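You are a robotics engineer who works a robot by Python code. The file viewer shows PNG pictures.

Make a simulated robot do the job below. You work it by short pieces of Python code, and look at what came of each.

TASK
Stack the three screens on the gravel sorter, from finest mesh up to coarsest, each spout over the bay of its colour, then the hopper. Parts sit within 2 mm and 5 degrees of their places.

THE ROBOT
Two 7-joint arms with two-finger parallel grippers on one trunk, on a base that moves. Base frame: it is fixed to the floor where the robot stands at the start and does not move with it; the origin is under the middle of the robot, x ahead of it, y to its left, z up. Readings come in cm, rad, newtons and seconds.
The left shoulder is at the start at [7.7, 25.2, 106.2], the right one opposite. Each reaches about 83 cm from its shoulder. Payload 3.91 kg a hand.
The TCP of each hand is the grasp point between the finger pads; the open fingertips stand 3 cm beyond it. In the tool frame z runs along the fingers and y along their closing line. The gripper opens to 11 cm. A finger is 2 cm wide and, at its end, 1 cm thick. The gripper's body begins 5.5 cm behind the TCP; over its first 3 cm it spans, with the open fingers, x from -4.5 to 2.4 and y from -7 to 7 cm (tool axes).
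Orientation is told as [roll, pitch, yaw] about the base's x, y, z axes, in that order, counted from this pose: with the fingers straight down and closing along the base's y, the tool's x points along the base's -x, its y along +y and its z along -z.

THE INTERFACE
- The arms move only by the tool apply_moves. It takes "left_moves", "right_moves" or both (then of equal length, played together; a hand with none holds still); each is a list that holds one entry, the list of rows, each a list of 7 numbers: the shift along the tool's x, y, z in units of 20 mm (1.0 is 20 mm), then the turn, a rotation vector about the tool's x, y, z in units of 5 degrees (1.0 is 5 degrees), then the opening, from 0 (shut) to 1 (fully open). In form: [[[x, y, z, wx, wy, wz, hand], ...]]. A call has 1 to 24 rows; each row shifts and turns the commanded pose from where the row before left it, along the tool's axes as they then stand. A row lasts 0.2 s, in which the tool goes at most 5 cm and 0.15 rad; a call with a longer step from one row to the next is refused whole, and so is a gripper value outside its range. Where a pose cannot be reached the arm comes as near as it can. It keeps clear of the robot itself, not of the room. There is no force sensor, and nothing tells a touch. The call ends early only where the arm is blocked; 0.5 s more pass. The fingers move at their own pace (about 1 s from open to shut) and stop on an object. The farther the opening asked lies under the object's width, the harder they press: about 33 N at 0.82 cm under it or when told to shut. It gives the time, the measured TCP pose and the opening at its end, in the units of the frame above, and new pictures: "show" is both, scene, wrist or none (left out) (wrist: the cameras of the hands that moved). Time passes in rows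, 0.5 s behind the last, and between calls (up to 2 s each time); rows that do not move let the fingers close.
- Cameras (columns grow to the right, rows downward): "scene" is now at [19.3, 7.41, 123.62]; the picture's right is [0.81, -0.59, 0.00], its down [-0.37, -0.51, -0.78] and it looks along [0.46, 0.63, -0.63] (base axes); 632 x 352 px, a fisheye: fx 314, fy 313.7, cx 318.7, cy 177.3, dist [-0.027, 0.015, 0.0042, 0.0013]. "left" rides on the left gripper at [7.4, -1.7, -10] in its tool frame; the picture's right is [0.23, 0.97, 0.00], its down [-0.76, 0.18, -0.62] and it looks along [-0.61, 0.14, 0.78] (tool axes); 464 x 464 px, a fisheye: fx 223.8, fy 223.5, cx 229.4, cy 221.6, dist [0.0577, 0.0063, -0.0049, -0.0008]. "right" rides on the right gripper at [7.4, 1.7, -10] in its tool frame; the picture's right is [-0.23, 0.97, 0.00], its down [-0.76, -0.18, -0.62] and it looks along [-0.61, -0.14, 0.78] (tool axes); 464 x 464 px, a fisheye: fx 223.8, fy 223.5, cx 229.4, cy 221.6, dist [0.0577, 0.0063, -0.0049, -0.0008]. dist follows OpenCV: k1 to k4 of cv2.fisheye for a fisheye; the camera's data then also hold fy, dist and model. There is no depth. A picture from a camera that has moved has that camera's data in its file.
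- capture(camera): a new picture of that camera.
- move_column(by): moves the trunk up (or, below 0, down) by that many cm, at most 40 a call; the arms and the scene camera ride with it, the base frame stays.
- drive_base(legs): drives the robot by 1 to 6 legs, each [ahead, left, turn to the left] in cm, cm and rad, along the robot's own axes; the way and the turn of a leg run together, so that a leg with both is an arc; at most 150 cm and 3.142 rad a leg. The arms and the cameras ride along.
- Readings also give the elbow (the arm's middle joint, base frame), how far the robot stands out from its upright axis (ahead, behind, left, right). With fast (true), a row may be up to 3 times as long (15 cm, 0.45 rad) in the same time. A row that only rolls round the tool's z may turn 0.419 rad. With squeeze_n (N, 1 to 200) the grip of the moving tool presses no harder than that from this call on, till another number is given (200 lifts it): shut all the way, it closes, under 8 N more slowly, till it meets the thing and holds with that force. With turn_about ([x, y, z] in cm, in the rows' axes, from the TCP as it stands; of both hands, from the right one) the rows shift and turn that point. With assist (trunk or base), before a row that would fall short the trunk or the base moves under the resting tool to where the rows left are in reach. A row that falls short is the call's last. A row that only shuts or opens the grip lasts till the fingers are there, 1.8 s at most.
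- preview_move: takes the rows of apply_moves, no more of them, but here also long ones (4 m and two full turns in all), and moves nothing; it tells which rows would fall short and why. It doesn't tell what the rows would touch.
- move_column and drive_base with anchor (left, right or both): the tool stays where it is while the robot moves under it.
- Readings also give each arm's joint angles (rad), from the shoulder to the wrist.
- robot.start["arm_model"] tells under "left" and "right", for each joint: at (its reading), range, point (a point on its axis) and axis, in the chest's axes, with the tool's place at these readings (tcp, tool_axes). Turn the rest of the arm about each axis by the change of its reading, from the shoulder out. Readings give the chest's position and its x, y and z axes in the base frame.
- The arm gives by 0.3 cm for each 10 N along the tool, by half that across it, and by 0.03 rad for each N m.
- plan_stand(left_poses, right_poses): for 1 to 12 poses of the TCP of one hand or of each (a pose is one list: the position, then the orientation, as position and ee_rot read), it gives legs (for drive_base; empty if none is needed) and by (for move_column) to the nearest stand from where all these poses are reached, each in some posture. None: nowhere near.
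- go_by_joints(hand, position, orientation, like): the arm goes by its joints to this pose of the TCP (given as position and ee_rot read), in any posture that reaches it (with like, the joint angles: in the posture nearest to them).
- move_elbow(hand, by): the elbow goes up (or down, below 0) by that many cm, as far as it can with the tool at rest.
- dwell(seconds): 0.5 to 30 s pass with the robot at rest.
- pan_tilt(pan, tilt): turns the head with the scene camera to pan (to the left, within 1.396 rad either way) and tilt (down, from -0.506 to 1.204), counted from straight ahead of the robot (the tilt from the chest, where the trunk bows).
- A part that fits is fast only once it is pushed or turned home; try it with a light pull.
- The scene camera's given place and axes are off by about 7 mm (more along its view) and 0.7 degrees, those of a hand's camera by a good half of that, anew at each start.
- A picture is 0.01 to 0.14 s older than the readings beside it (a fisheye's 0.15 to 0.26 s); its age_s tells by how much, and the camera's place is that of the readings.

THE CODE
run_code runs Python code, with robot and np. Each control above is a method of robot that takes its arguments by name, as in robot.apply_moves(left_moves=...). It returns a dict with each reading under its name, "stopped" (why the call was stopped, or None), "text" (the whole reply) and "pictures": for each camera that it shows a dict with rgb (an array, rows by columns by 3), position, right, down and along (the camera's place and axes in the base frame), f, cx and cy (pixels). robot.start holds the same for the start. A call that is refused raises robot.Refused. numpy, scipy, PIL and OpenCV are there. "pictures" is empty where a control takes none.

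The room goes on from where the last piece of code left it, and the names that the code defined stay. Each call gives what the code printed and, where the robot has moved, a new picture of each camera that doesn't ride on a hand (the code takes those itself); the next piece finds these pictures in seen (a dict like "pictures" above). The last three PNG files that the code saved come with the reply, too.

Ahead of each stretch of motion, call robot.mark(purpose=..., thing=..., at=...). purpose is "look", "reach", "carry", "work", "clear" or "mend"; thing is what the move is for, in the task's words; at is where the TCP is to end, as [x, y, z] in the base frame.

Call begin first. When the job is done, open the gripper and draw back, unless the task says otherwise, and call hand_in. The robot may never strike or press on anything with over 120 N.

Request:
begin()

```text
The code runs in /workdir/runs/start0.
t: 0.0
left_position: [32.64, 43.74, 113.36]
left_ee_rot: [-0.001, -0.002, 0.001]
left_grip_width: 11.0
left_joint angles: [0.909, 2.136, 0.115, 1.963, 2.269, -1.773, 0.4]
left_elbow: [4.45, 53.05, 124.3]
right_position: [35.85, 6.68, 110.06]
right_ee_rot: [0.0, 0.001, 0.002]
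right_grip_width: 11.01
right_joint angles: [2.382, -0.051, -1.105, 1.628, -1.272, 1.993, -1.34]
right_elbow: [39.35, -20.85, 115.89]
trunk travel left (down, up): [-32.5, 18.9]
robot x, y, heading: [0.09, 0.07, -0.004]
stands out: [45.9, 31.1, 61.0, 31.4]
chest position: [5.93, 0.05, 107.21]
chest axes: [[0.8457, 0.0, -0.5337], [0.0, 1.0, 0.0], [0.5337, 0.0, 0.8457]]
head pan, tilt: [0.939, 0.684]
at 0 s; pictures: scene
```

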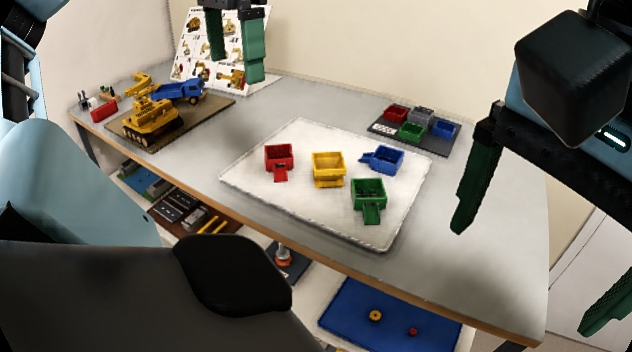

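```python
import numpy as np, cv2
from PIL import Image
print(robot.start.keys())
for k,v in robot.start.items():
    if k not in('pictures','text'): print(k,v)
P=robot.start['pictures']
for k,v in P.items(): print(k,{a:b for a,b in v.items() if a!='rgb'})
def save(img,name,s=1,box=None):
    im=Image.fromarray(np.asarray(img).astype(np.uint8))
    if box: im=im.crop(box)
    if s!=1: im=im.resize((int(im.width*s),int(im.height*s)),Image.BICUBIC)
    im.save(name)
sc0=P['scene']
save(sc0['rgb'],'a.png',5,(230,85,480,260))
l=robot.capture('left'); r=robot.capture('right')
print(l.keys())
L0=l['pictures']['left'];R0=r['pictures']['right']
save(L0['rgb'],'l.png',2);save(R0['rgb'],'r.png',2)
for v in (L0,R0): print({a:b for a,b in v.items() if a!='rgb'})
```

```text
dict_keys(['stopped', 'text', 't', 'left_position', 'left_ee_rot', 'left_grip_width', 'left_joint angles', 'left_elbow', 'right_position', 'right_ee_rot', 'right_grip_width', 'right_joint angles', 'right_elbow', 'trunk travel left (down, up)', 'robot x, y, heading', 'stands out', 'chest position', 'chest axes', 'head pan, tilt', 'pictures', 'arm_model'])
stopped None
t 0.0
left_position [32.64, 43.74, 113.36]
left_ee_rot [-0.001, -0.002, 0.001]
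left_grip_width 11.0
left_joint angles [0.909, 2.136, 0.115, 1.963, 2.269, -1.773, 0.4]
left_elbow [4.45, 53.05, 124.3]
right_position [35.85, 6.68, 110.06]
right_ee_rot [0.0, 0.001, 0.002]
right_grip_width 11.01
right_joint angles [2.382, -0.051, -1.105, 1.628, -1.272, 1.993, -1.34]
right_elbow [39.35, -20.85, 115.89]
trunk travel left (down, up) [-32.5, 18.9]
robot x, y, heading [0.09, 0.07, -0.004]
stands out [45.9, 31.1, 61.0, 31.4]
chest position [5.93, 0.05, 107.21]
chest axes [[0.8457, 0.0, -0.5337], [0.0, 1.0, 0.0], [0.5337, 0.0, 0.8457]]
head pan, tilt [0.939, 0.684]
arm_model {'left': {'at': [0.90879, 2.13698, 0.11537, 1.96402, 2.2691, -1.7736, 0.39968], 'range': [[-1.15192, 2.96706], [-0.40143, 2.56563], [-2.56563, 2.56563], [0.03491, 2.51327], [-2.86234, 2.86234], [-2.00713, 2.00713], [-3.00197, 3.00197]], 'point': [[2.0, 18.2, 0.0], [2.0, 25.2, 0.0], [-2.22, 33.63, 3.29], [-10.48, 53.1, 13.5], [-4.6, 51.63, 21.8], [9.09, 43.68, 35.43], [12.03, 43.69, 30.79]], 'axis': [[0.0, -1.0, 0.0], [0.6147, 0.0, 0.7888], [0.4232, -0.8439, -0.3298], [0.732, 0.5329, -0.4245], [-0.6554, 0.3803, -0.6526], [-0.3279, -0.9216, -0.2078], [-0.5345, -0.0004, 0.8452]], 'slides': [False, False, False, False, False, False, False], 'tcp': [19.25, 43.69, 19.38], 'tool_axes': [[-0.8452, -0.001, -0.5345], [-0.001, 1.0, -0.0002], [0.5345, 0.0004, -0.8452]]}, 'right': {'at': [2.38203, -0.04974, -1.10532, 1.62804, -1.27147, 1.99282, -1.34041], 'range': [[-1.15192, 2.96706], [-0.40143, 2.56563], [-2.56563, 2.56563], [0.03491, 2.51327], [-2.86234, 2.86234], [-2.00713, 2.00713], [-3.00197, 3.00197]], 'point': [[2.0, -18.2, 0.0], [2.0, -25.2, 0.0], [8.87, -24.7, 7.23], [23.82, -20.87, 24.93], [21.94, -11.83, 29.46], [13.69, 6.72, 34.37], [16.63, 6.72, 29.72]], 'axis': [[0.0, -1.0, 0.0], [0.7251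, 0.0, -0.6887], [0.6878, 0.0498, 0.7242], [-0.6325, -0.4484, 0.6316], [-0.3949, 0.8882, 0.235], [-0.8232, -0.2284, -0.5198], [0.5339, 0.0, -0.8456]], 'slides': [False, False, False, False, False, False, False], 'tcp': [23.83, 6.72, 18.3], 'tool_axes': [[-0.8456, -0.0002, -0.5339], [-0.0001, 1.0, -0.0001], [0.5339, 0.0, -0.8456]]}}
scene {'position': array([ 19.3 ,   7.41, 123.62]), 'right': array([ 0.8067, -0.591 ,  0.    ]), 'down': array([-0.3734, -0.5097, -0.7751]), 'along': array([ 0.4581,  0.6253, -0.6318]), 'f': 314.0, 'cx': 318.7, 'cy': 177.3, 'fy': 313.7, 'dist': array([-0.027 ,  0.015 ,  0.0042,  0.0013]), 'model': 'fisheye', 'age_s': 0.174}
right {'position': array([ 28.56,   8.58, 120.2 ]), 'right': array([2.265e-01, 9.740e-01, 3.000e-04]), 'down': array([ 0.7616, -0.1773,  0.6233]), 'along': array([ 0.6071, -0.1409, -0.782 ]), 'f': 223.8, 'cx': 229.4, 'cy': 221.6, 'fy': 223.5, 'dist': array([ 0.0577,  0.0063, -0.0049, -0.0008]), 'model': 'fisheye', 'age_s': 0.166}
left {'position': array([ 25.33,  41.82, 123.53]), 'right': array([-0.2277,  0.9737, -0.0011]), 'down': array([0.7609, 0.1786, 0.6238]), 'along': array([ 0.6076,  0.1413, -0.7815]), 'f': 223.8, 'cx': 229.4, 'cy': 221.6, 'fy': 223.5, 'dist': array([ 0.0577,  0.0063, -0.0049, -0.0008]), 'model': 'fisheye', 'age_s': 0.195}
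Traceback (most recent call last):
  File "code1", line 16, in <module>
    l=robot.capture('left'); r=robot.capture('right')
TypeError: Robot.__getattr__.<locals>.call() takes 0 positional arguments but 1 was given
at 0 s; pictures: a.png
```

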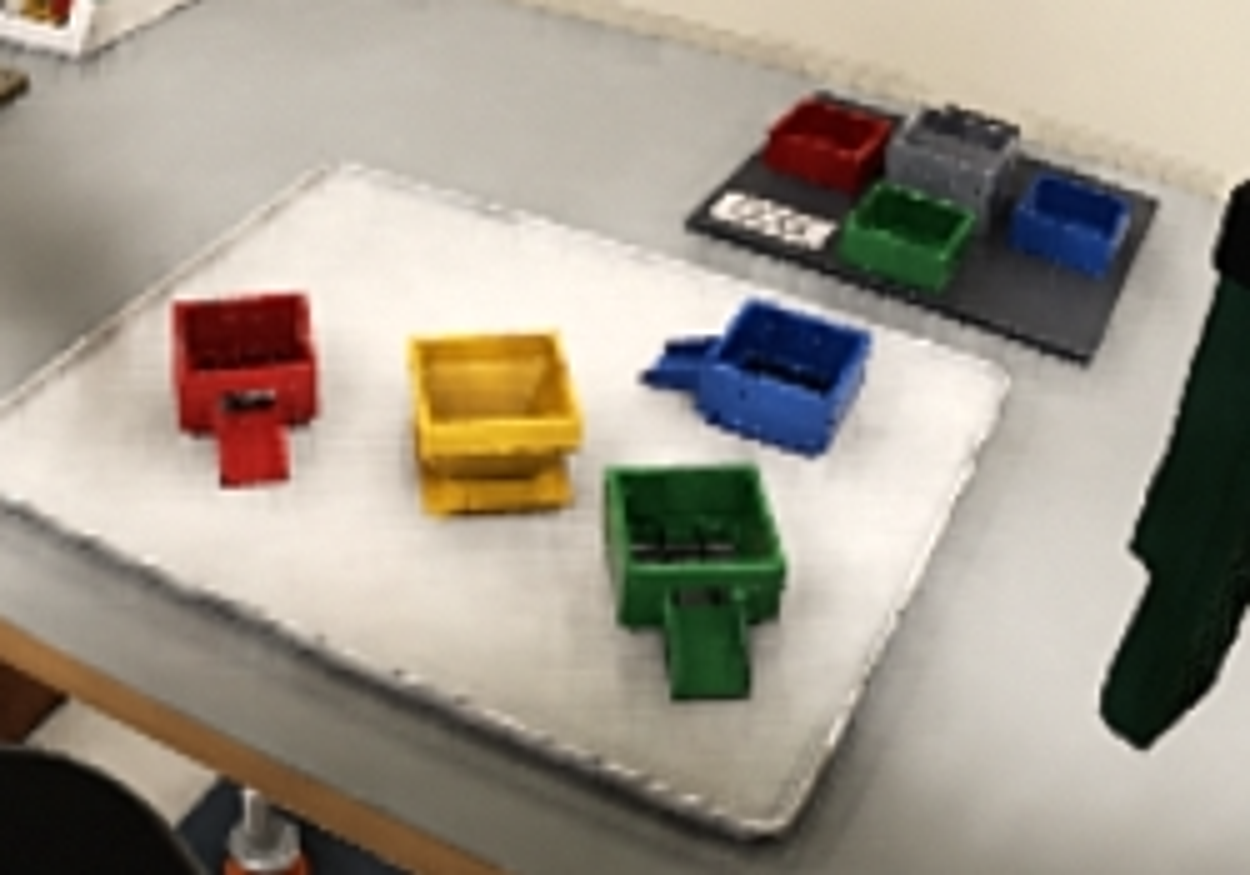

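```python
L0=robot.capture(camera='left')['pictures']['left'];R0=robot.capture(camera='right')['pictures']['right']
save(L0['rgb'],'l.png',2);save(R0['rgb'],'r.png',2)
for v in (L0,R0): print({a:b for a,b in v.items() if a!='rgb'})
```

```text
{'position': array([ 25.33,  41.82, 123.53]), 'right': array([-0.2277,  0.9737, -0.0011]), 'down': array([0.7609, 0.1786, 0.6238]), 'along': array([ 0.6076,  0.1413, -0.7815]), 'f': 223.8, 'cx': 229.4, 'cy': 221.6, 'fy': 223.5, 'dist': array([ 0.0577,  0.0063, -0.0049, -0.0008]), 'model': 'fisheye', 'age_s': 0.195}
{'position': array([ 28.56,   8.58, 120.2 ]), 'right': array([2.265e-01, 9.740e-01, 3.000e-04]), 'down': array([ 0.7616, -0.1773,  0.6233]), 'along': array([ 0.6071, -0.1409, -0.782 ]), 'f': 223.8, 'cx': 229.4, 'cy': 221.6, 'fy': 223.5, 'dist': array([ 0.0577,  0.0063, -0.0049, -0.0008]), 'model': 'fisheye', 'age_s': 0.166}
at 0 s; pictures: l.png, r.png
```

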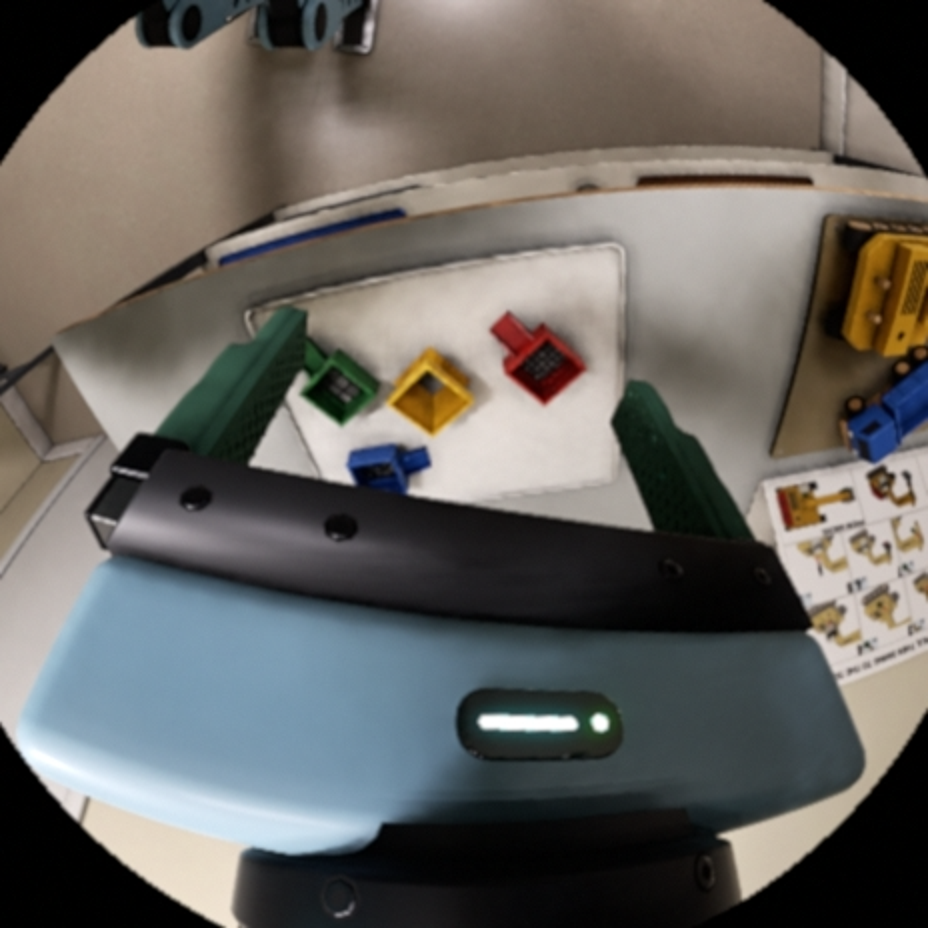

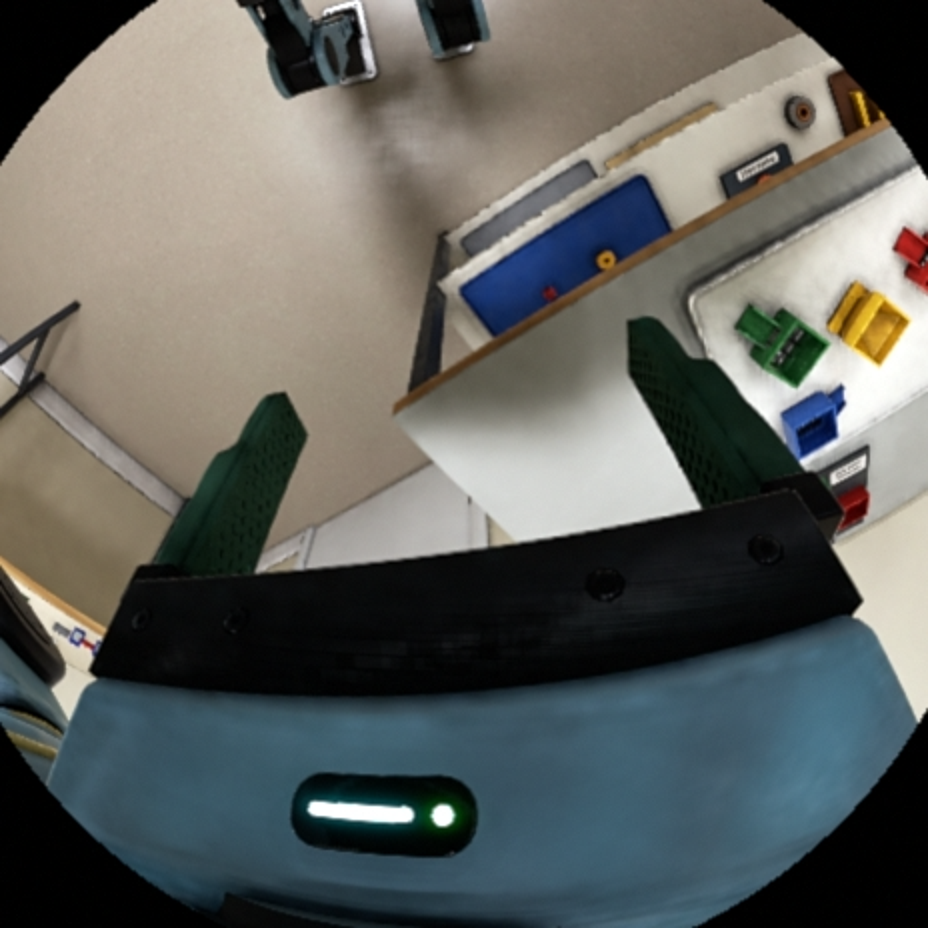

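```python
from scipy.spatial.transform import Rotation as Rot
from scipy.optimize import least_squares
def Rc(c): return np.stack([c['right'],c['down'],c['along']],1)
def proj(c,X):
    X=np.atleast_2d(np.asarray(X,float)); p=(X-c['position'])@Rc(c)
    r=np.hypot(p[:,0],p[:,1]); th=np.arctan2(r,p[:,2]); k=c['dist']
    td=th*(1+k[0]*th**2+k[1]*th**4+k[2]*th**6+k[3]*th**8)
    s=td/np.maximum(r,1e-9)
    return np.stack([c['cx']+c['f']*p[:,0]*s,c['cy']+c['fy']*p[:,1]*s],1)
def ray(c,uv):
    uv=np.atleast_2d(np.asarray(uv,float)); x=(uv[:,0]-c['cx'])/c['f']; y=(uv[:,1]-c['cy'])/c['fy']
    td=np.hypot(x,y); th=td.copy(); k=c['dist']
    for _ in range(20): th=td/(1+k[0]*th**2+k[1]*th**4+k[2]*th**6+k[3]*th**8)
    s=np.sin(th)/np.maximum(td,1e-9)
    d=np.stack([x*s,y*s,np.cos(th)],1)@Rc(c).T
    return d/np.linalg.norm(d,axis=1,keepdims=True)
def onz(c,uv,z):
    d=ray(c,uv); return c['position']+d*((z-c['position'][2])/d[:,2:3])
def tri(obs):
    A=np.zeros((3,3));b=np.zeros(3)
    for c,uv in obs:
        d=ray(c,uv)[0];M=np.eye(3)-np.outer(d,d);A+=M;b+=M@c['position']
    X=np.linalg.solve(A,b)
    return X,[np.round(proj(c,X)[0]-uv,1) for c,uv in obs]
def zoom(c,name,box,s,grid=10,gain=1.0,pts=None,lines=None):
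    from PIL import ImageDraw
    a=c['rgb'].astype(float)
    if gain!=1: a=255*(a/255)**(1/gain)
    im=Image.fromarray(a.clip(0,255).astype(np.uint8)).crop(box)
    im=im.resize((im.width*s,im.height*s),Image.BICUBIC); d=ImageDraw.Draw(im)
    T=lambda u,v:((u-box[0]+.5)*s,(v-box[1]+.5)*s)
    if grid:
        for u in range(-(-box[0]//grid)*grid,box[2],grid):
            x,_=T(u,0); d.line([(x,0),(x,8)],fill=(255,0,255)); d.text((x+2,8),str(u),fill=(255,0,255))
        for v in range(-(-box[1]//grid)*grid,box[3],grid):
            _,y=T(0,v); d.line([(0,y),(8,y)],fill=(255,0,255)); d.text((10,y-4),str(v),fill=(255,0,255))
    if pts is not None:
        for u,v in pts:
            x,y=T(u,v); d.ellipse([x-2,y-2,x+2,y+2],outline=(0,255,255))
    if lines is not None:
        for L in lines: d.line([T(u,v) for u,v in L],fill=(0,255,255))
    if name: im.save(name)
    return im
np.set_printoptions(precision=2,suppress=True)
zoom(L0,'l.png',(140,145,305,255),8,gain=1.3)
zoom(R0,'r.png',(355,100,464,280),7,gain=1.3)
zoom(sc0,'a.png',(360,95,470,165),11,gain=1.3)
```

```text
at 0 s; pictures: l.png, r.png, a.png
```

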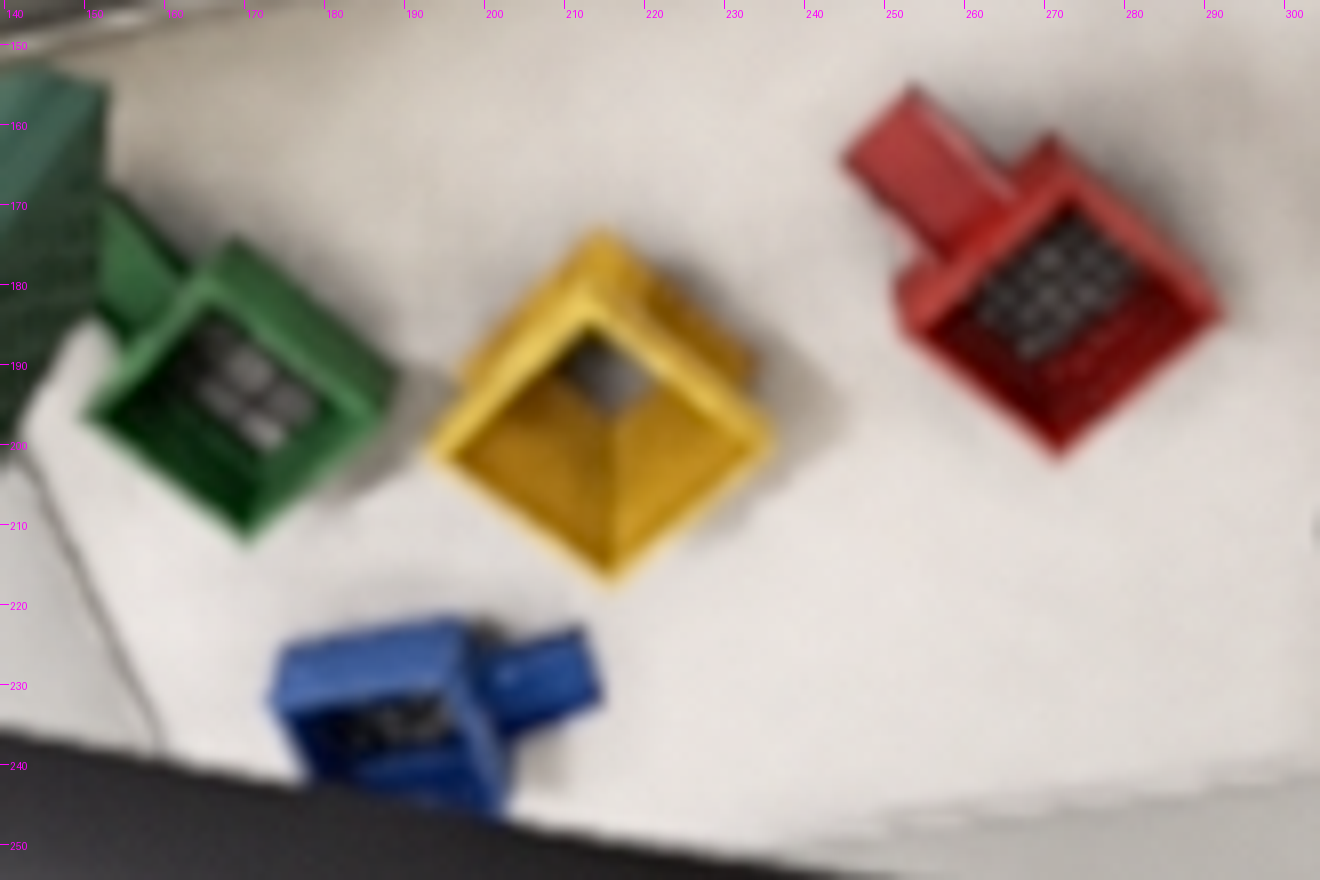

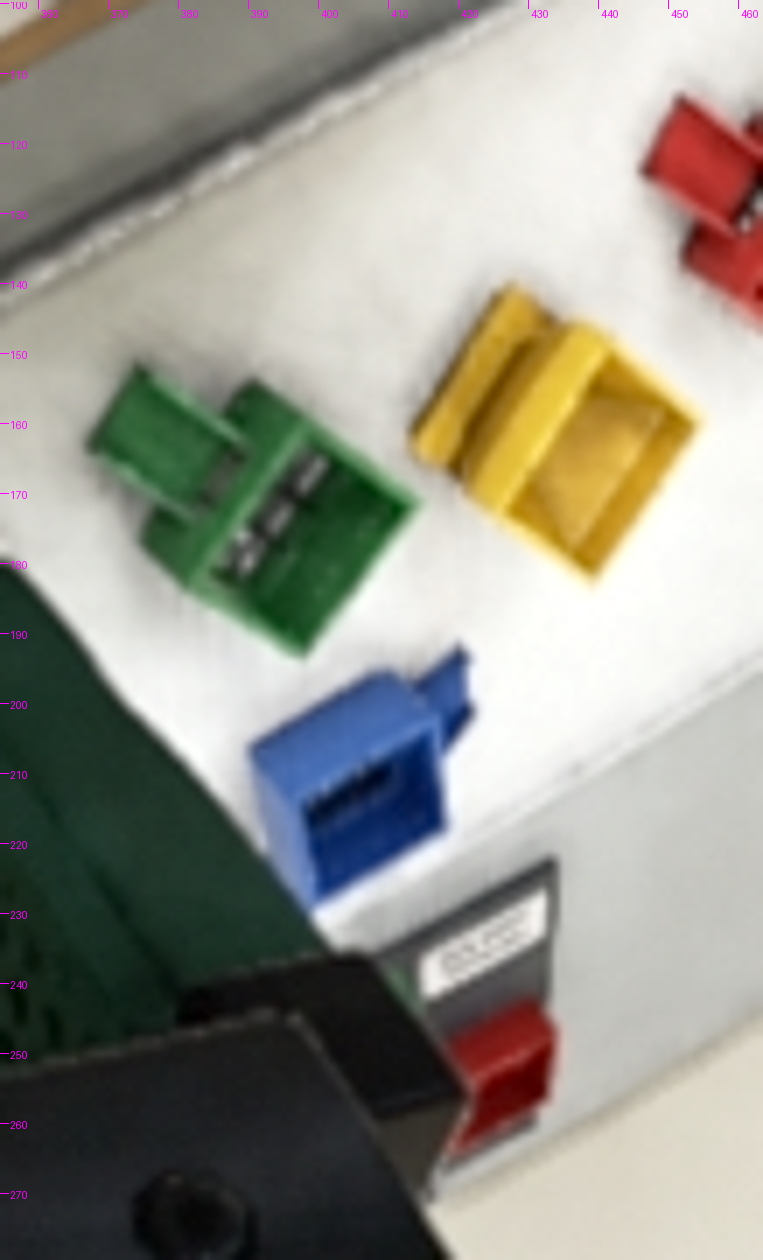

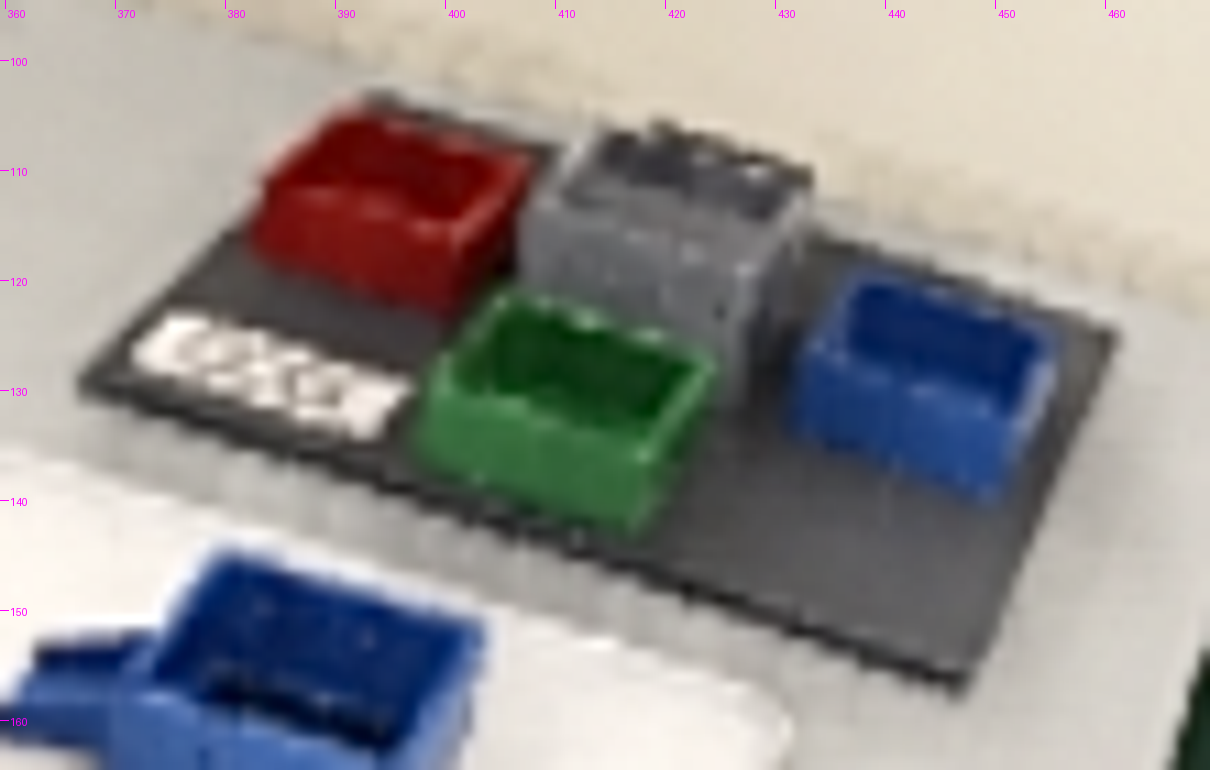

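```python
zoom(sc0,'a.png',(255,135,415,235),8,gain=1.2)
zoom(sc0,'b.png',(0,0,632,352),2,grid=50)
```

```text
at 0 s; pictures: a.png, b.png
```

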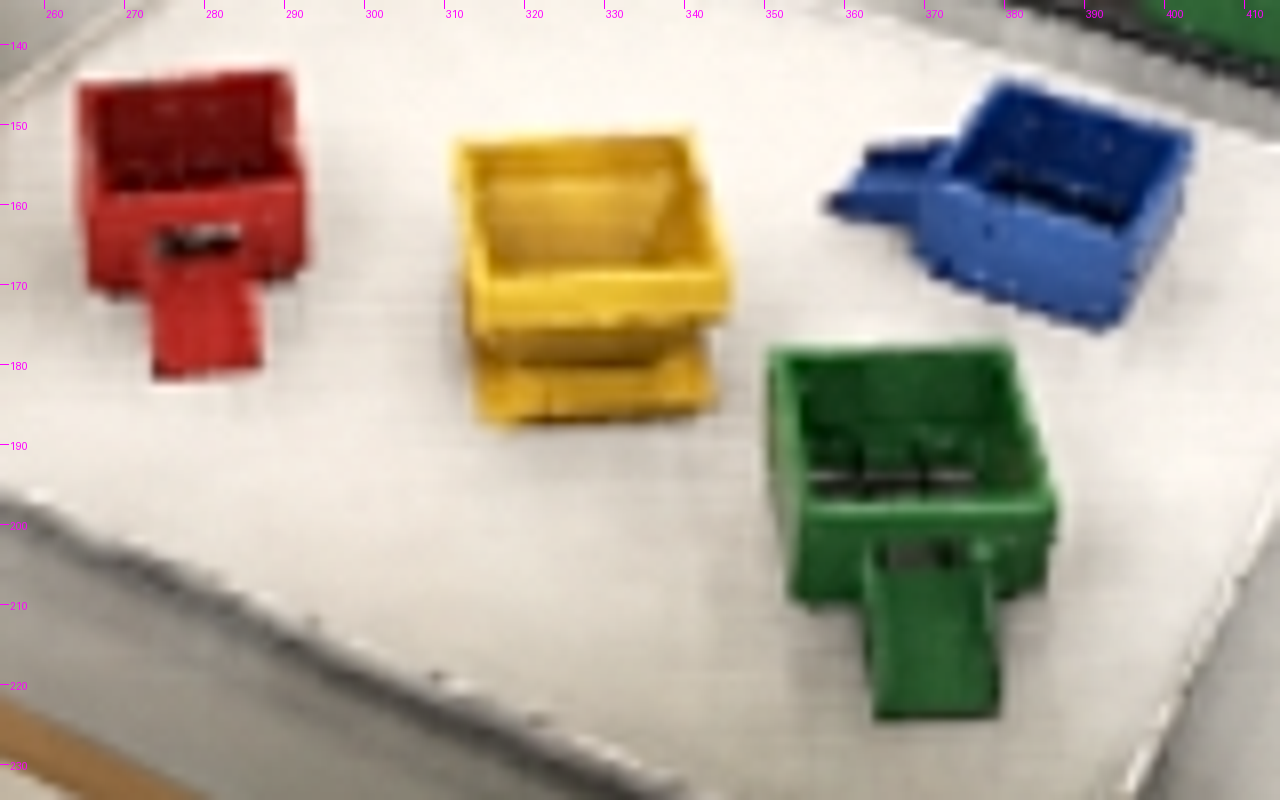

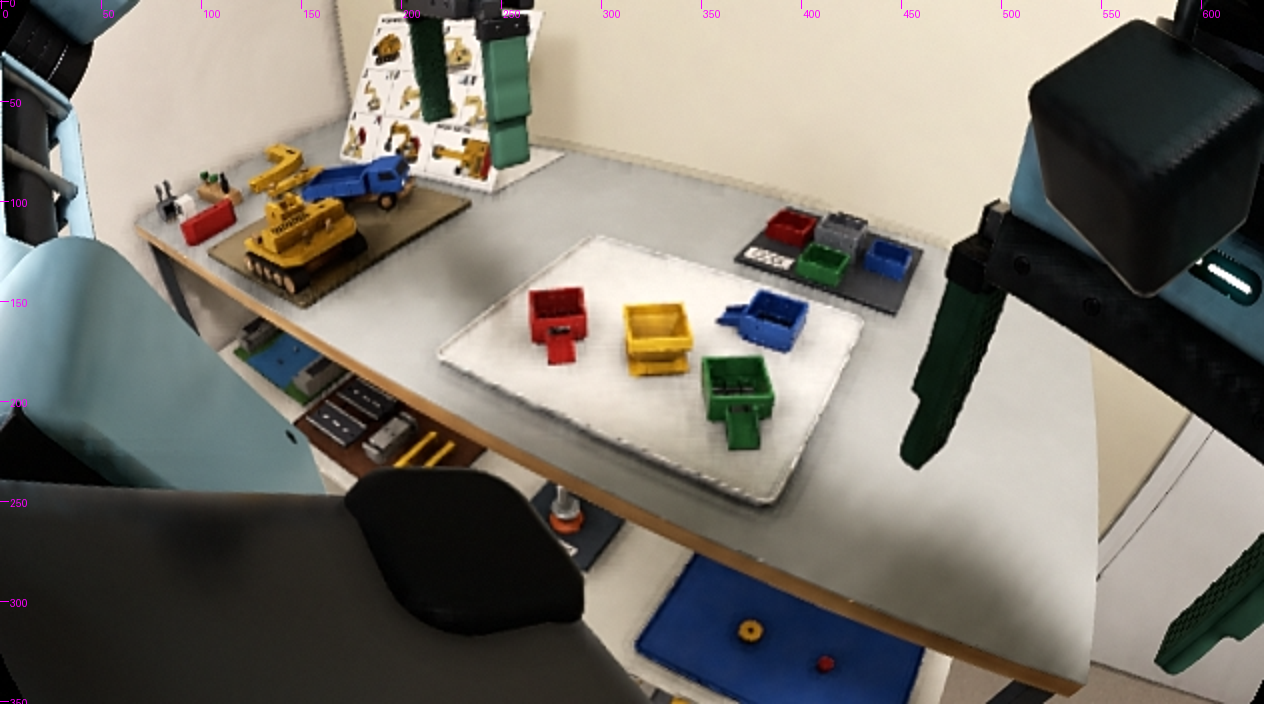

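```python
def T(name,s=None,l=None,r=None):
    o=[(c,np.array(u,float)) for c,u in((sc0,s),(L0,l),(R0,r)) if u is not None]
    X,e=tri(o); print(name,X,e); return X
G=[T('g xmin',(353.5,198),(166.3,179.5),(397.5,158.5)),T('g ymin',(386.5,197.5),(150.2,196.2),(381.5,182.5)),T('g xmax',(380.8,177.3),(170.3,212.5),(397.8,193.5)),T('g ymax',(350.7,177.8),(187.5,195.5),(414.5,171))]
Y=[T('y xmin',(313.7,169.5),(213,181),(441,147.5)),T('y ymin',(346,168),(192.3,201),(424,172.5)),T('y xmax',(341,150.7),(216,218.3),(439.3,183)),T('y ymax',(311,151.7),(236.7,199.7),(455,159.7))]
Rr=[T('r xmin',(265.3,159.5),(273.3,166.5)),T('r ymin',(292.7,157),(253,185.5)),T('r xmax',(290.5,143),(271.7,202.3)),T('r ymax',(264.3,145),(292.3,183.7))]
B=[T('b1',(370.3,156.7),(197,229),(416.8,202.5)),T('b2',(395.7,164),(173,232),(396.5,214.5)),T('b3',(403.7,151),None,(399,229.3)),T('b4',(379.3,144),None,(418.5,218))]
for Q in (G,Y,Rr,B):
    Q=np.array(Q);print(Q.mean(0),[round(np.linalg.norm(Q[i]-Q[(i+1)%4]),2) for i in range(4)],[round(np.degrees(np.arctan2(*(Q[(i+1)%4]-Q[i])[1::-1])),1) for i in range(4)])
T('g bot xmin',(353.7,209.5),(169,174),(390.7,153.5))
T('g bot ymin',(385,208),None,(374.5,176.5))
T('r bot xmin',(266,171.5),(271,161))
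T('y bot xmin',(314.5,188),(214.5,173),(428,140))
T('r spout',(273.7,181.7),(253.7,155),(451.7,113))
T('r spout',(287.3,180.3),(244.5,164.3),(446,124))
T('g spout',(363.7,224),None,(374.3,151.7))
T('g spout',(379.5,224),None,(366.7,163))
T('plate corner',(366.5,129.5),None,(434,222))
T('table corner',(541,342),(27,170),(196.5,204))
T('tray corner',(382,251),(123,156),(344,148))
T('tray corner',(219,178),(311,122),None)
```

```text
g xmin [46.34 34.79 87.99] [array([-1. ,  0.6]), array([-0.4,  1.4]), array([-0.2, -0.4])]
g ymin [50.85 31.77 87.95] [array([-2.5,  0.2]), array([-0.7,  1.9]), array([-1.4, -0.3])]
g xmax [53.82 36.08 88.13] [array([-2.,  0.]), array([-0.7,  2. ]), array([-1.3, -0.8])]
g ymax [49.12 39.06 88.23] [array([-2. ,  0.4]), array([-0.9,  2.7]), array([-1. , -1.2])]
y xmin [44.02 43.14 89.9 ] [array([-1.7,  0.4]), array([-0.8,  2.4]), array([-0.7, -0.9])]
y ymin [48.91 40.2  89.8 ] [array([-1.9,  0.5]), array([-0.7,  2. ]), array([-0.8, -0.4])]
y xmax [51.84 45.2  89.77] [array([-1.9, -0.4]), array([-0.7,  1.8]), array([-1.4, -0.7])]
y ymax [46.84 48.01 89.91] [array([-1.7,  0.1]), array([-0.8,  2.5]), array([-1. , -1.1])]
r xmin [39.43 52.73 88.37] [array([-1.3,  0.7]), array([-0.7,  1.5])]
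r ymin [44.16 50.44 88.15] [array([-1.7,  1.1]), array([-0.8,  2. ])]
r xmax [46.68 55.03 88.13] [array([-1. ,  0.7]), array([-0.5,  1.2])]
r ymax [41.67 57.24 88.49] [array([-1. ,  0.6]), array([-0.5,  1.3])]
b1 [56.98 42.02 88.06] [array([-1.3, -0.4]), array([-0.6,  2. ]), array([-1.2, -1.5])]
b2 [58.97 37.02 88.29] [array([-1.5,  0.2]), array([-0.7,  2.4]), array([-1. , -1.4])]
b3 [62.18 37.7  89.9 ] [array([-0.1, -0.7]), array([-0.5, -0.4])]
b4 [60.56 42.9  89.4 ] [array([-0., -1.]), array([-0.7, -0.6])]
[50.03 35.43 88.08] [np.float64(5.43), np.float64(5.24), np.float64(5.57), np.float64(5.1)] [np.float64(-33.8), np.float64(55.4), np.float64(147.6), np.float64(-123.1)]
[47.9  44.14 89.84] [np.float64(5.7), np.float64(5.79), np.float64(5.73), np.float64(5.62)] [np.float64(-31.0), np.float64(59.6), np.float64(150.7), np.float64(-120.0)]
[42.98 53.86 88.29] [np.float64(5.26), np.float64(5.24), np.float64(5.48), np.float64(5.03)] [np.float64(-25.9), np.float64(61.2), np.float64(156.1), np.float64(-116.5)]
[59.68 39.91 88.91] [np.float64(5.39), np.float64(3.65), np.float64(5.46), np.float64(3.92)] [np.float64(-68.3), np.float64(12.1), np.float64(107.3), np.float64(-166.3)]
g bot xmin [46.43 34.73 85.53] [array([-1.6, -0.5]), array([-0.4,  1.2]), array([-1.2, -0.3])]
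g bot ymin [49.29 30.08 88.01] [array([-0.4, -1.1]), array([-0.9, -0.4])]
r bot xmin [39.48 52.89 85.4 ] [array([-0.6,  0.3]), array([-0.3,  0.7])]
y bot xmin [44.25 43.26 85.81] [array([-1.6, -1.4]), array([-0.5,  1.1]), array([-1.8, -0.7])]
r spout [39.13 49.41 85.55] [array([-1.3, -0.8]), array([-0.4,  0.9]), array([-1.1, -0.3])]
r spout [41.41 48.28 85.48] [array([-1.7, -0.5]), array([-0.6,  1.2]), array([-1.1, -0.2])]
g spout [45.41 30.75 86.06] [array([-0.3, -0.8]), array([-0.8, -0.2])]
g spout [47.06 28.88 86.69] [array([-0.5, -1.3]), array([-1.2, -0.4])]
plate corner [65.61 51.71 86.99] [array([ 0.1, -1.3]), array([-0.8, -0.9])]
table corner [52.45 -3.85 82.54] [array([-2.1,  1.4]), array([-0.3, -0.8]), array([0.3, 2.6])]
tray corner [44.37 25.21 85.07] [array([-0.6,  0.1]), array([-0.2,  0.8]), array([-0.3, -0.3])]
tray corner [30.71 57.58 84.83] [array([-1.4,  0.5]), array([-0.8,  1.5])]
at 0 s; pictures: none, as the robot has not moved
```

```python
for z in (84.5,85,85.5):
    print(z,onz(sc0,[(366.5,129.5),(447,156.5),(461,124.5),(393,103)],z))
print('table',onz(sc0,[(541,342),(68,112),(300,253),(546,200),(270,70),(400,104),(460,120)],84.5))
print('bays bottom',onz(sc0,[(397.5,137),(417.5,143),(382,117.5),(400,123),(431,133.5),(449.5,140),(426.5,131.5)],85))
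for z in (88,89,90): print('tower',z,onz(sc0,[(407,114),(427,119),(433.5,110.5),(414,106)],z))
print(robot.preview_move(left_moves=[[[-15,0,8,0,0,0,1]]])['text'])
```

```text
84.5 [[68.3  54.26 84.5 ]
 [75.98 34.79 84.5 ]
 [93.38 41.5  84.5 ]
 [85.85 61.18 84.5 ]]
85 [[67.67 53.66 85.  ]
 [75.26 34.44 85.  ]
 [92.43 41.07 85.  ]
 [85.   60.49 85.  ]]
85.5 [[67.04 53.06 85.5 ]
 [74.53 34.09 85.5 ]
 [91.48 40.63 85.5 ]
 [84.15 59.8  85.5 ]]
table [[ 51.31  -3.5   84.5 ]
 [ -8.63 138.53  84.5 ]
 [ 34.36  32.86  84.5 ]
 [ 83.4   10.12  84.5 ]
 [ 70.46 107.95  84.5 ]
 [ 87.21  59.57  84.5 ]
 [ 95.57  43.19  84.5 ]]
bays bottom [[71.54 46.81 85.  ]
 [73.67 42.2  85.  ]
 [75.53 55.92 85.  ]
 [77.42 51.16 85.  ]
 [80.35 43.02 85.  ]
 [82.09 38.29 85.  ]
 [80.11 44.32 85.  ]]
tower 88 [[78.17 49.94 88.  ]
 [80.71 45.3  88.  ]
 [86.48 47.33 88.  ]
 [83.68 52.   88.  ]]
tower 89 [[76.52 48.74 89.  ]
 [78.98 44.23 89.  ]
 [84.59 46.21 89.  ]
 [81.87 50.75 89.  ]]
tower 90 [[74.87 47.55 90.  ]
 [77.26 43.17 90.  ]
 [82.7  45.09 90.  ]
 [80.06 49.5  90.  ]]
every row is in reach
at 0 s; pictures: scene
```

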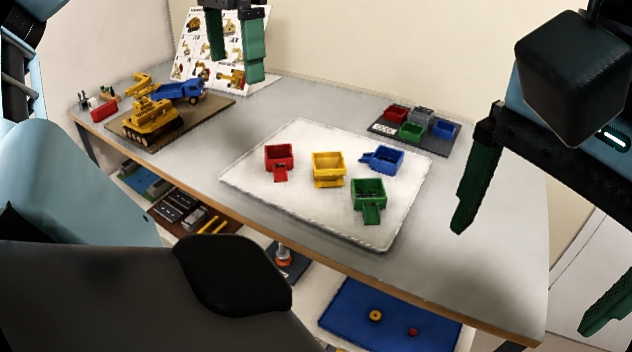

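```python
print('feet',onz(R0,[(175,40),(190,36),(228,27),(236,24)],0),onz(R0,[(150,48),(160,45),(230,22)],15))
print('feetL',onz(L0,[(175,26),(185,26)],0),onz(L0,[(85,23),(147,24)],15))
print('shelf',[onz(R0,[(222,117),(400,17),(219,141),(418,31)],z) for z in (20,40,60)])
for hand in ('left_poses','right_poses'):
    ps=[[79,46.5,93,0,0,np.radians(22+a)] for a in (-90,0,90)]+[[79,46.5,106,0,0,np.radians(22)]]+[[43,54,89,0,0,np.radians(63)],[50,35.4,89,0,0,np.radians(57)],[59,40,89,0,0,np.radians(-70)]]
    print(hand,robot.plan_stand(**{hand:ps})['text'])
zoom(L0,'l.png',(168,215,220,252),22,gain=1.8)
zoom(R0,'r.png',(384,188,428,234),20,gain=1.8)
```

```text
feet [[  8.42 -13.23   0.  ]
 [  8.75  -5.81   0.  ]
 [  9.16  12.46   0.  ]
 [  8.54  16.41   0.  ]] [[ 10.57 -21.84  15.  ]
 [ 10.87 -17.27  15.  ]
 [  9.67  13.26  15.  ]]
feetL [[ 9.76 11.13  0.  ]
 [ 9.11 16.01  0.  ]] [[ 11.84 -29.03  15.  ]
 [ 11.96   2.25  15.  ]]
shelf [array([[48.7 ,  0.62, 20.  ],
       [12.15, 88.64, 20.  ],
       [59.26, -3.41, 20.  ],
       [17.76, 99.11, 20.  ]]), array([[44.68,  2.21, 40.  ],
       [15.43, 72.66, 40.  ],
       [53.14, -1.02, 40.  ],
       [19.92, 81.04, 40.  ]]), array([[40.66,  3.8 , 60.  ],
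       [18.7 , 56.68, 60.  ],
       [47.01,  1.38, 60.  ],
       [22.07, 62.97, 60.  ]])]
left_poses legs: [[15.0, 0.0, 0.0], [0.0, 0.0, -0.524]]
by: -10.0
right_poses legs: [[15.0, 7.5, 0.0], [0.0, 0.0, 1.571]]
by: 10.0
at 0 s; pictures: scene, l.png, r.png
```

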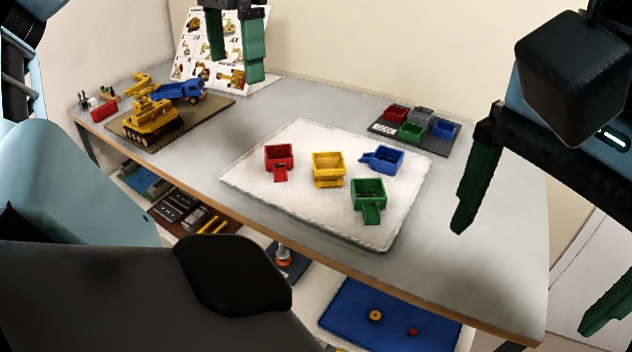

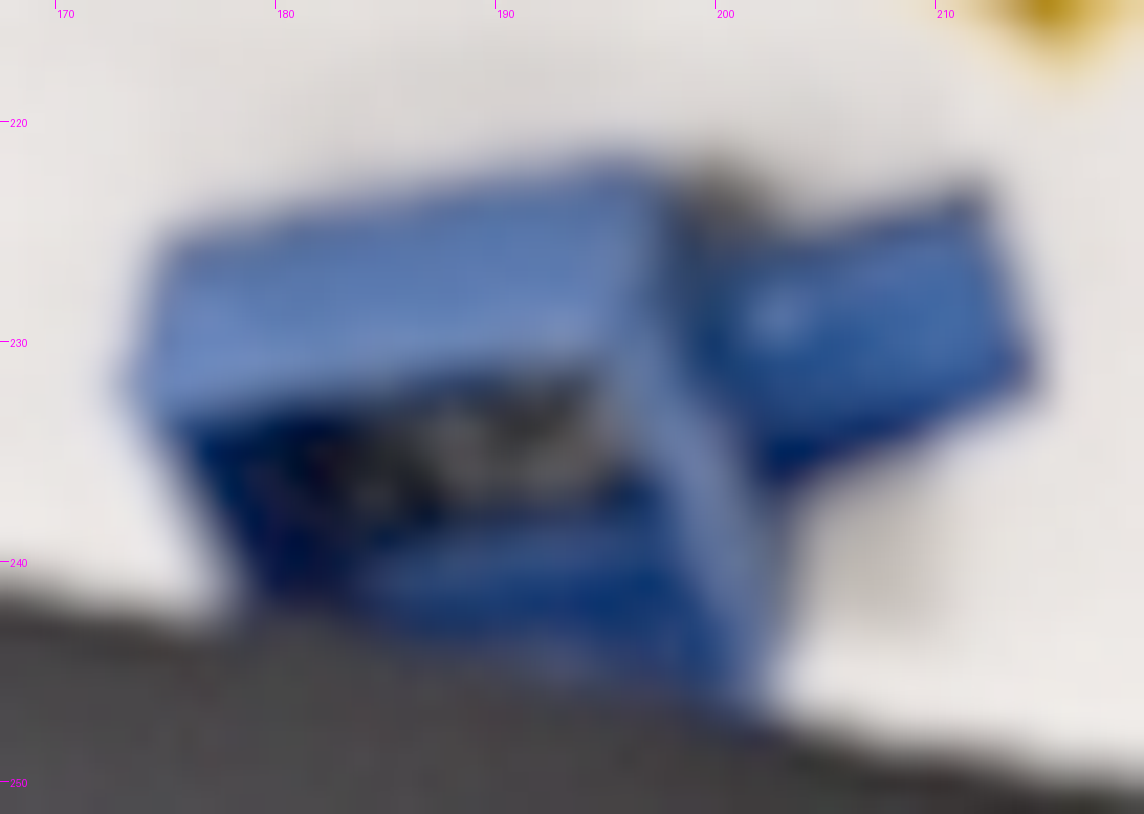

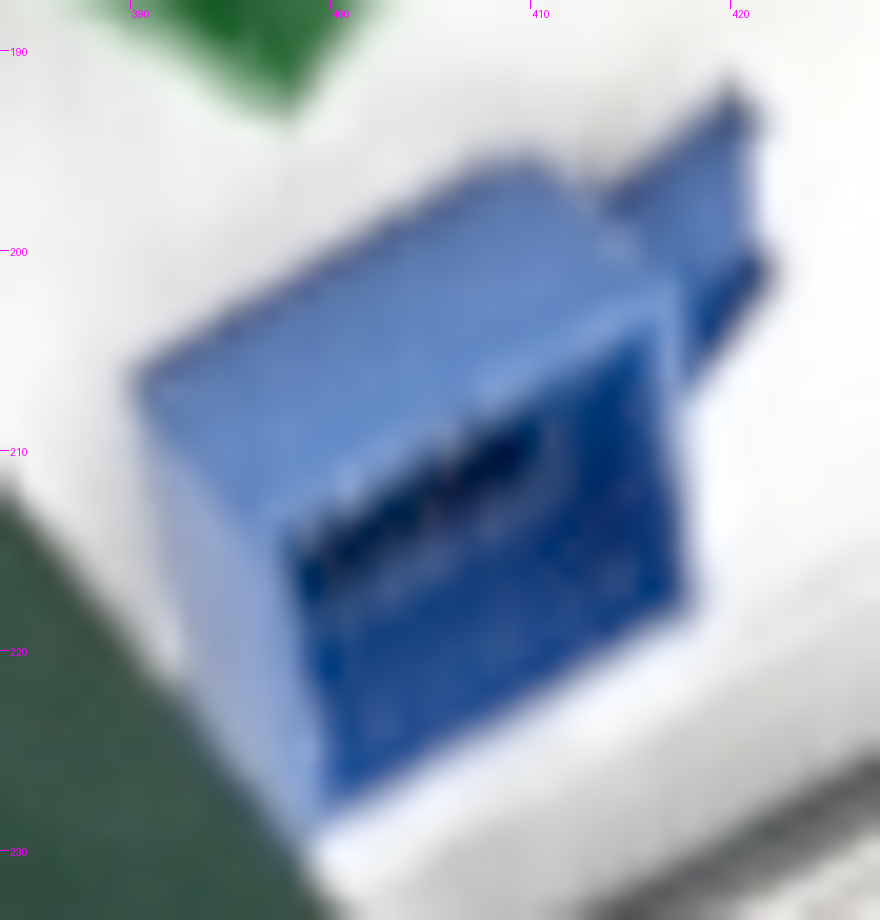

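```python
zoom(L0,'l.png',(55,0,215,50),8,gain=1.6)
zoom(R0,'r.png',(105,0,265,60),8,gain=1.6)
```

```text
at 0 s; pictures: l.png, r.png
```

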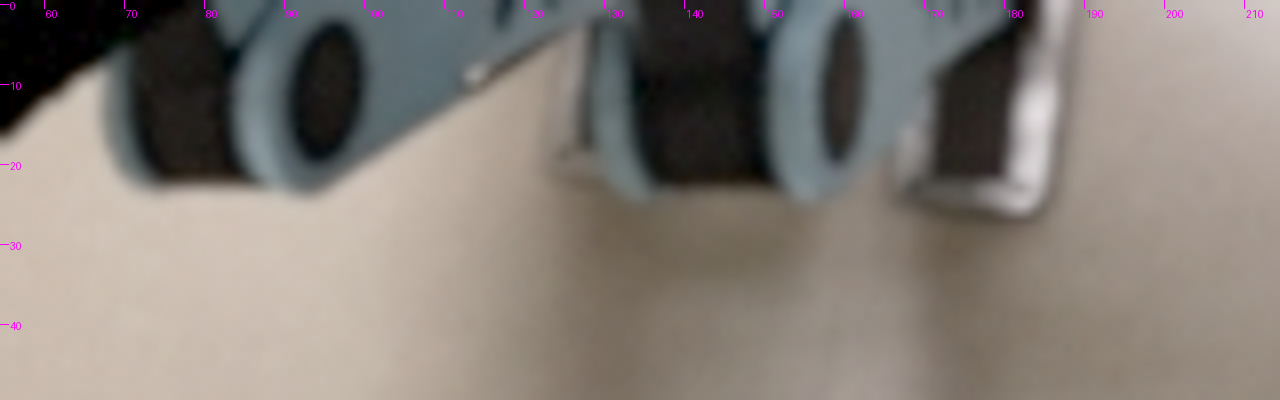

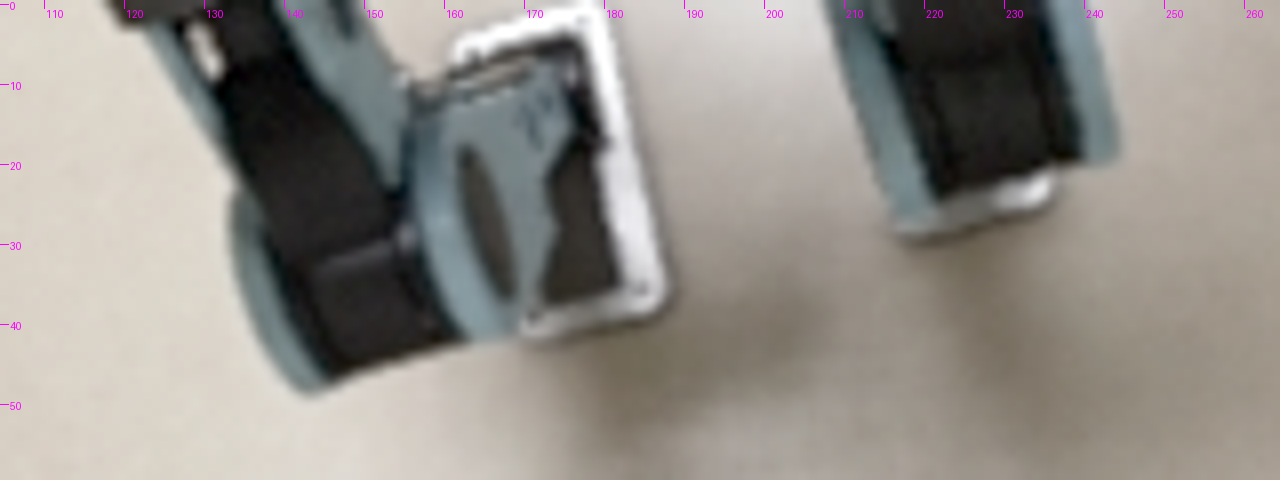

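```python
T('r knee outer',None,(73,23.5),(143.5,48.5));T('r knee inner',None,(93,23.5),(166,42));T('l knee in',None,(134,24.5),(220,28));T('l knee out',None,(156,24.5),(242,20))
AM=robot.start['arm_model']
def fk(hand,q,full=False):
    m=AM[hand];R=np.eye(3);t=np.zeros(3);pts=[]
    for i in range(7):
        a=np.array(m['axis'][i]);a/=np.linalg.norm(a);p=np.array(m['point'][i])
        pts.append(R@p+t)
        Ri=Rot.from_rotvec(a*(q[i]-m['at'][i])).as_matrix()
        t=R@(p-Ri@p)+t;R=R@Ri
    out=(R@np.array(m['tcp'])+t,R@np.array(m['tool_axes']).T)
    return out+(pts,) if full else out
R00=np.diag([-1.,1,-1])
def toolR(rpy): return Rot.from_euler('xyz',rpy).as_matrix()@R00
def chest(st): return np.array(st['chest position']),np.array(st['chest axes']).T
cp,cR=chest(robot.start)
p,R=fk('left',robot.start['left_joint angles']);print(cp+cR@p,cR@R)
def ik(hand,cp,cR,pos,R,q0,wm=0.3):
    rg=np.array(AM[hand]['range']);mid=rg.mean(1);hw=(rg[:,1]-rg[:,0])/2
    def f(q):
        p,Rr_=fk(hand,q)
        return np.r_[(cp+cR@p-pos),30*Rot.from_matrix(R.T@cR@Rr_).as_rotvec(),wm*((q-mid)/hw)**3*0.3,0.03*(q-q0)]
    s=least_squares(f,np.clip(q0,rg[:,0]+1e-3,rg[:,1]-1e-3),bounds=(rg[:,0],rg[:,1]),max_nfev=60)
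    return s.x,np.linalg.norm(s.fun[:6]),np.min(np.minimum(s.x-rg[:,0],rg[:,1]-s.x))
def stand(x,y,h,dz=0):
    Rz=Rot.from_euler('z',h,degrees=True).as_matrix()
    return Rz@cp+np.array([x,y,dz]),Rz@cR
seq=[('blue g',(59.3,40.3,89),-70),('blue p',(79,46.5,93),110),('red g',(43,54,89),63),('red p',(79,46.5,96),-68),('green g',(50,35.4,89),57),('green p',(79,46.5,99),22),('y g',(48,44,91),59),('y p',(79,46.5,104),22)]
for S in [(20,-3,0),(18,0,-10),(20,0,0)]:
    c1,R1=stand(*S);q=np.array(robot.start['left_joint angles']);print(S)
    for n,pos,yaw in seq:
        q0=np.array(robot.start['left_joint angles']);q0[6]+=np.radians(yaw)
        q,e,mg=ik('left',c1,R1,np.array(pos),toolR([0,0,np.radians(yaw)]),q0);print('  ',n,q,round(e,2),round(mg,2))
```

```text
r knee outer [ 15.04 -15.64  43.41] [array([-0.1, -0.7]), array([0.4, 0.6])]
r knee inner [15.18 -8.69 41.05] [array([-0.1, -0.6]), array([0.3, 0.5])]
l knee in [16.07  8.68 44.61] [array([0. , 0.1]), array([-0. , -0.1])]
l knee out [15.16 15.62 43.44] [array([ 0. , -0.7]), array([0.3, 0.7])]
[ 32.58  43.76 113.32] [[-1. -0.  0.]
 [-0.  1. -0.]
 [-0. -0. -1.]]
(20, -3, 0)
   blue g [ 0.36  1.91  0.05  2.12  1.78 -1.27 -0.66] 0.0 0.39
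   blue p [-0.46  2.27  0.76  1.14  2.05 -1.39  2.  ] 0.0 0.3
   red g [ 1.46  2.23 -1.19  2.17  1.81 -1.2   1.07] 0.0 0.34
   red p [-0.43  2.28  0.79  1.11  2.04 -1.46 -1.11] 0.0 0.29
   green g [ 0.85  1.95 -0.4   2.5   1.73 -1.23  1.77] 0.0 0.01
   green p [-0.39  2.29  0.8   1.08  2.05 -1.52  0.45] 0.0 0.27
   y g [ 1.26  2.1  -0.83  2.36  1.82 -1.25  1.4 ] 0.0 0.15
   y p [-0.34  2.34  0.82  0.98  2.07 -1.63  0.41] 0.0 0.23
(18, 0, -10)
   blue g [ 0.93  1.96 -0.55  2.22  1.78 -1.23 -0.61] 0.0 0.29
   blue p [-0.19  2.09  0.48  1.3   2.03 -1.36  2.09] 0.0 0.48
   red g [ 1.66  2.44 -1.39  2.25  1.77 -1.24  1.08] 0.0 0.13
   red p [-0.16  2.1   0.51  1.28  2.03 -1.43 -1.02] 0.0 0.47
   green g [ 0.93  2.22 -0.64  2.51  1.85 -1.    1.7 ] 1.86 0.0
   green p [-0.12  2.12  0.52  1.25  2.04 -1.49  0.53] 0.0 0.45
   y g [ 1.55  2.27 -1.11  2.45  1.8  -1.29  1.44] 0.0 0.07
   y p [-0.07  2.17  0.54  1.16  2.07 -1.6   0.5 ] 0.0 0.4
(20, 0, 0)
   blue g [ 0.24  1.94  0.18  2.18  1.78 -1.24 -0.56] 0.0 0.34
   blue p [-0.45  2.28  0.77  1.22  2.03 -1.38  2.09] 0.0 0.28
   red g [ 1.46  2.24 -1.18  2.27  1.79 -1.2   1.17] 0.0 0.25
   red p [-0.42  2.29  0.8   1.2   2.03 -1.45 -1.02] 0.0 0.28
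   green g [ 0.61  1.91 -0.12  2.51  1.74 -1.27  1.88] 0.82 0.0
   green p [-0.38  2.3   0.82  1.16  2.04 -1.51  0.54] 0.0 0.26
   y g [ 1.21  2.08 -0.75  2.43  1.81 -1.25  1.52] 0.0 0.08
   y p [-0.33  2.35  0.84  1.07  2.07 -1.62  0.5 ] 0.0 0.22
at 0 s; pictures: none, as the robot has not moved
```

```python
robot.mark(purpose='reach',thing='screens on the tray and the gravel sorter',at=[52.1,39.7,113.4])
r=robot.drive_base(legs=[[19.5,-4,0]]);print(r['text'])
st=r
sc1=robot.capture(camera='scene')['pictures']['scene'];L1=robot.capture(camera='left')['pictures']['left'];R1=robot.capture(camera='right')['pictures']['right']
save(L1['rgb'],'l.png',2);save(R1['rgb'],'r.png',2)
```

```text
t: 1.9
left_position: [52.28, 39.68, 113.4]
left_ee_rot: [-0.001, 0.0, 0.001]
left_grip_width: 11.0
left_joint angles: [0.909, 2.136, 0.115, 1.963, 2.269, -1.773, 0.4]
left_elbow: [23.76, 49.07, 124.27]
right_position: [55.41, 2.69, 110.08]
right_ee_rot: [0.0, 0.001, 0.002]
right_grip_width: 11.01
right_joint angles: [2.382, -0.051, -1.105, 1.628, -1.272, 1.993, -1.34]
right_elbow: [58.75, -24.83, 115.84]
trunk travel left (down, up): [-32.5, 18.9]
robot x, y, heading: [19.25, -4.07, -0.001]
stands out: [46.0, 31.1, 60.9, 31.4]
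chest position: [25.58, -3.99, 107.25]
chest axes: [[0.8454, 0.0, -0.5342], [0.0001, 1.0, 0.0001], [0.5342, -0.0002, 0.8454]]
head pan, tilt: [0.939, 0.684]
at 2 s; pictures: scene, l.png, r.png
```

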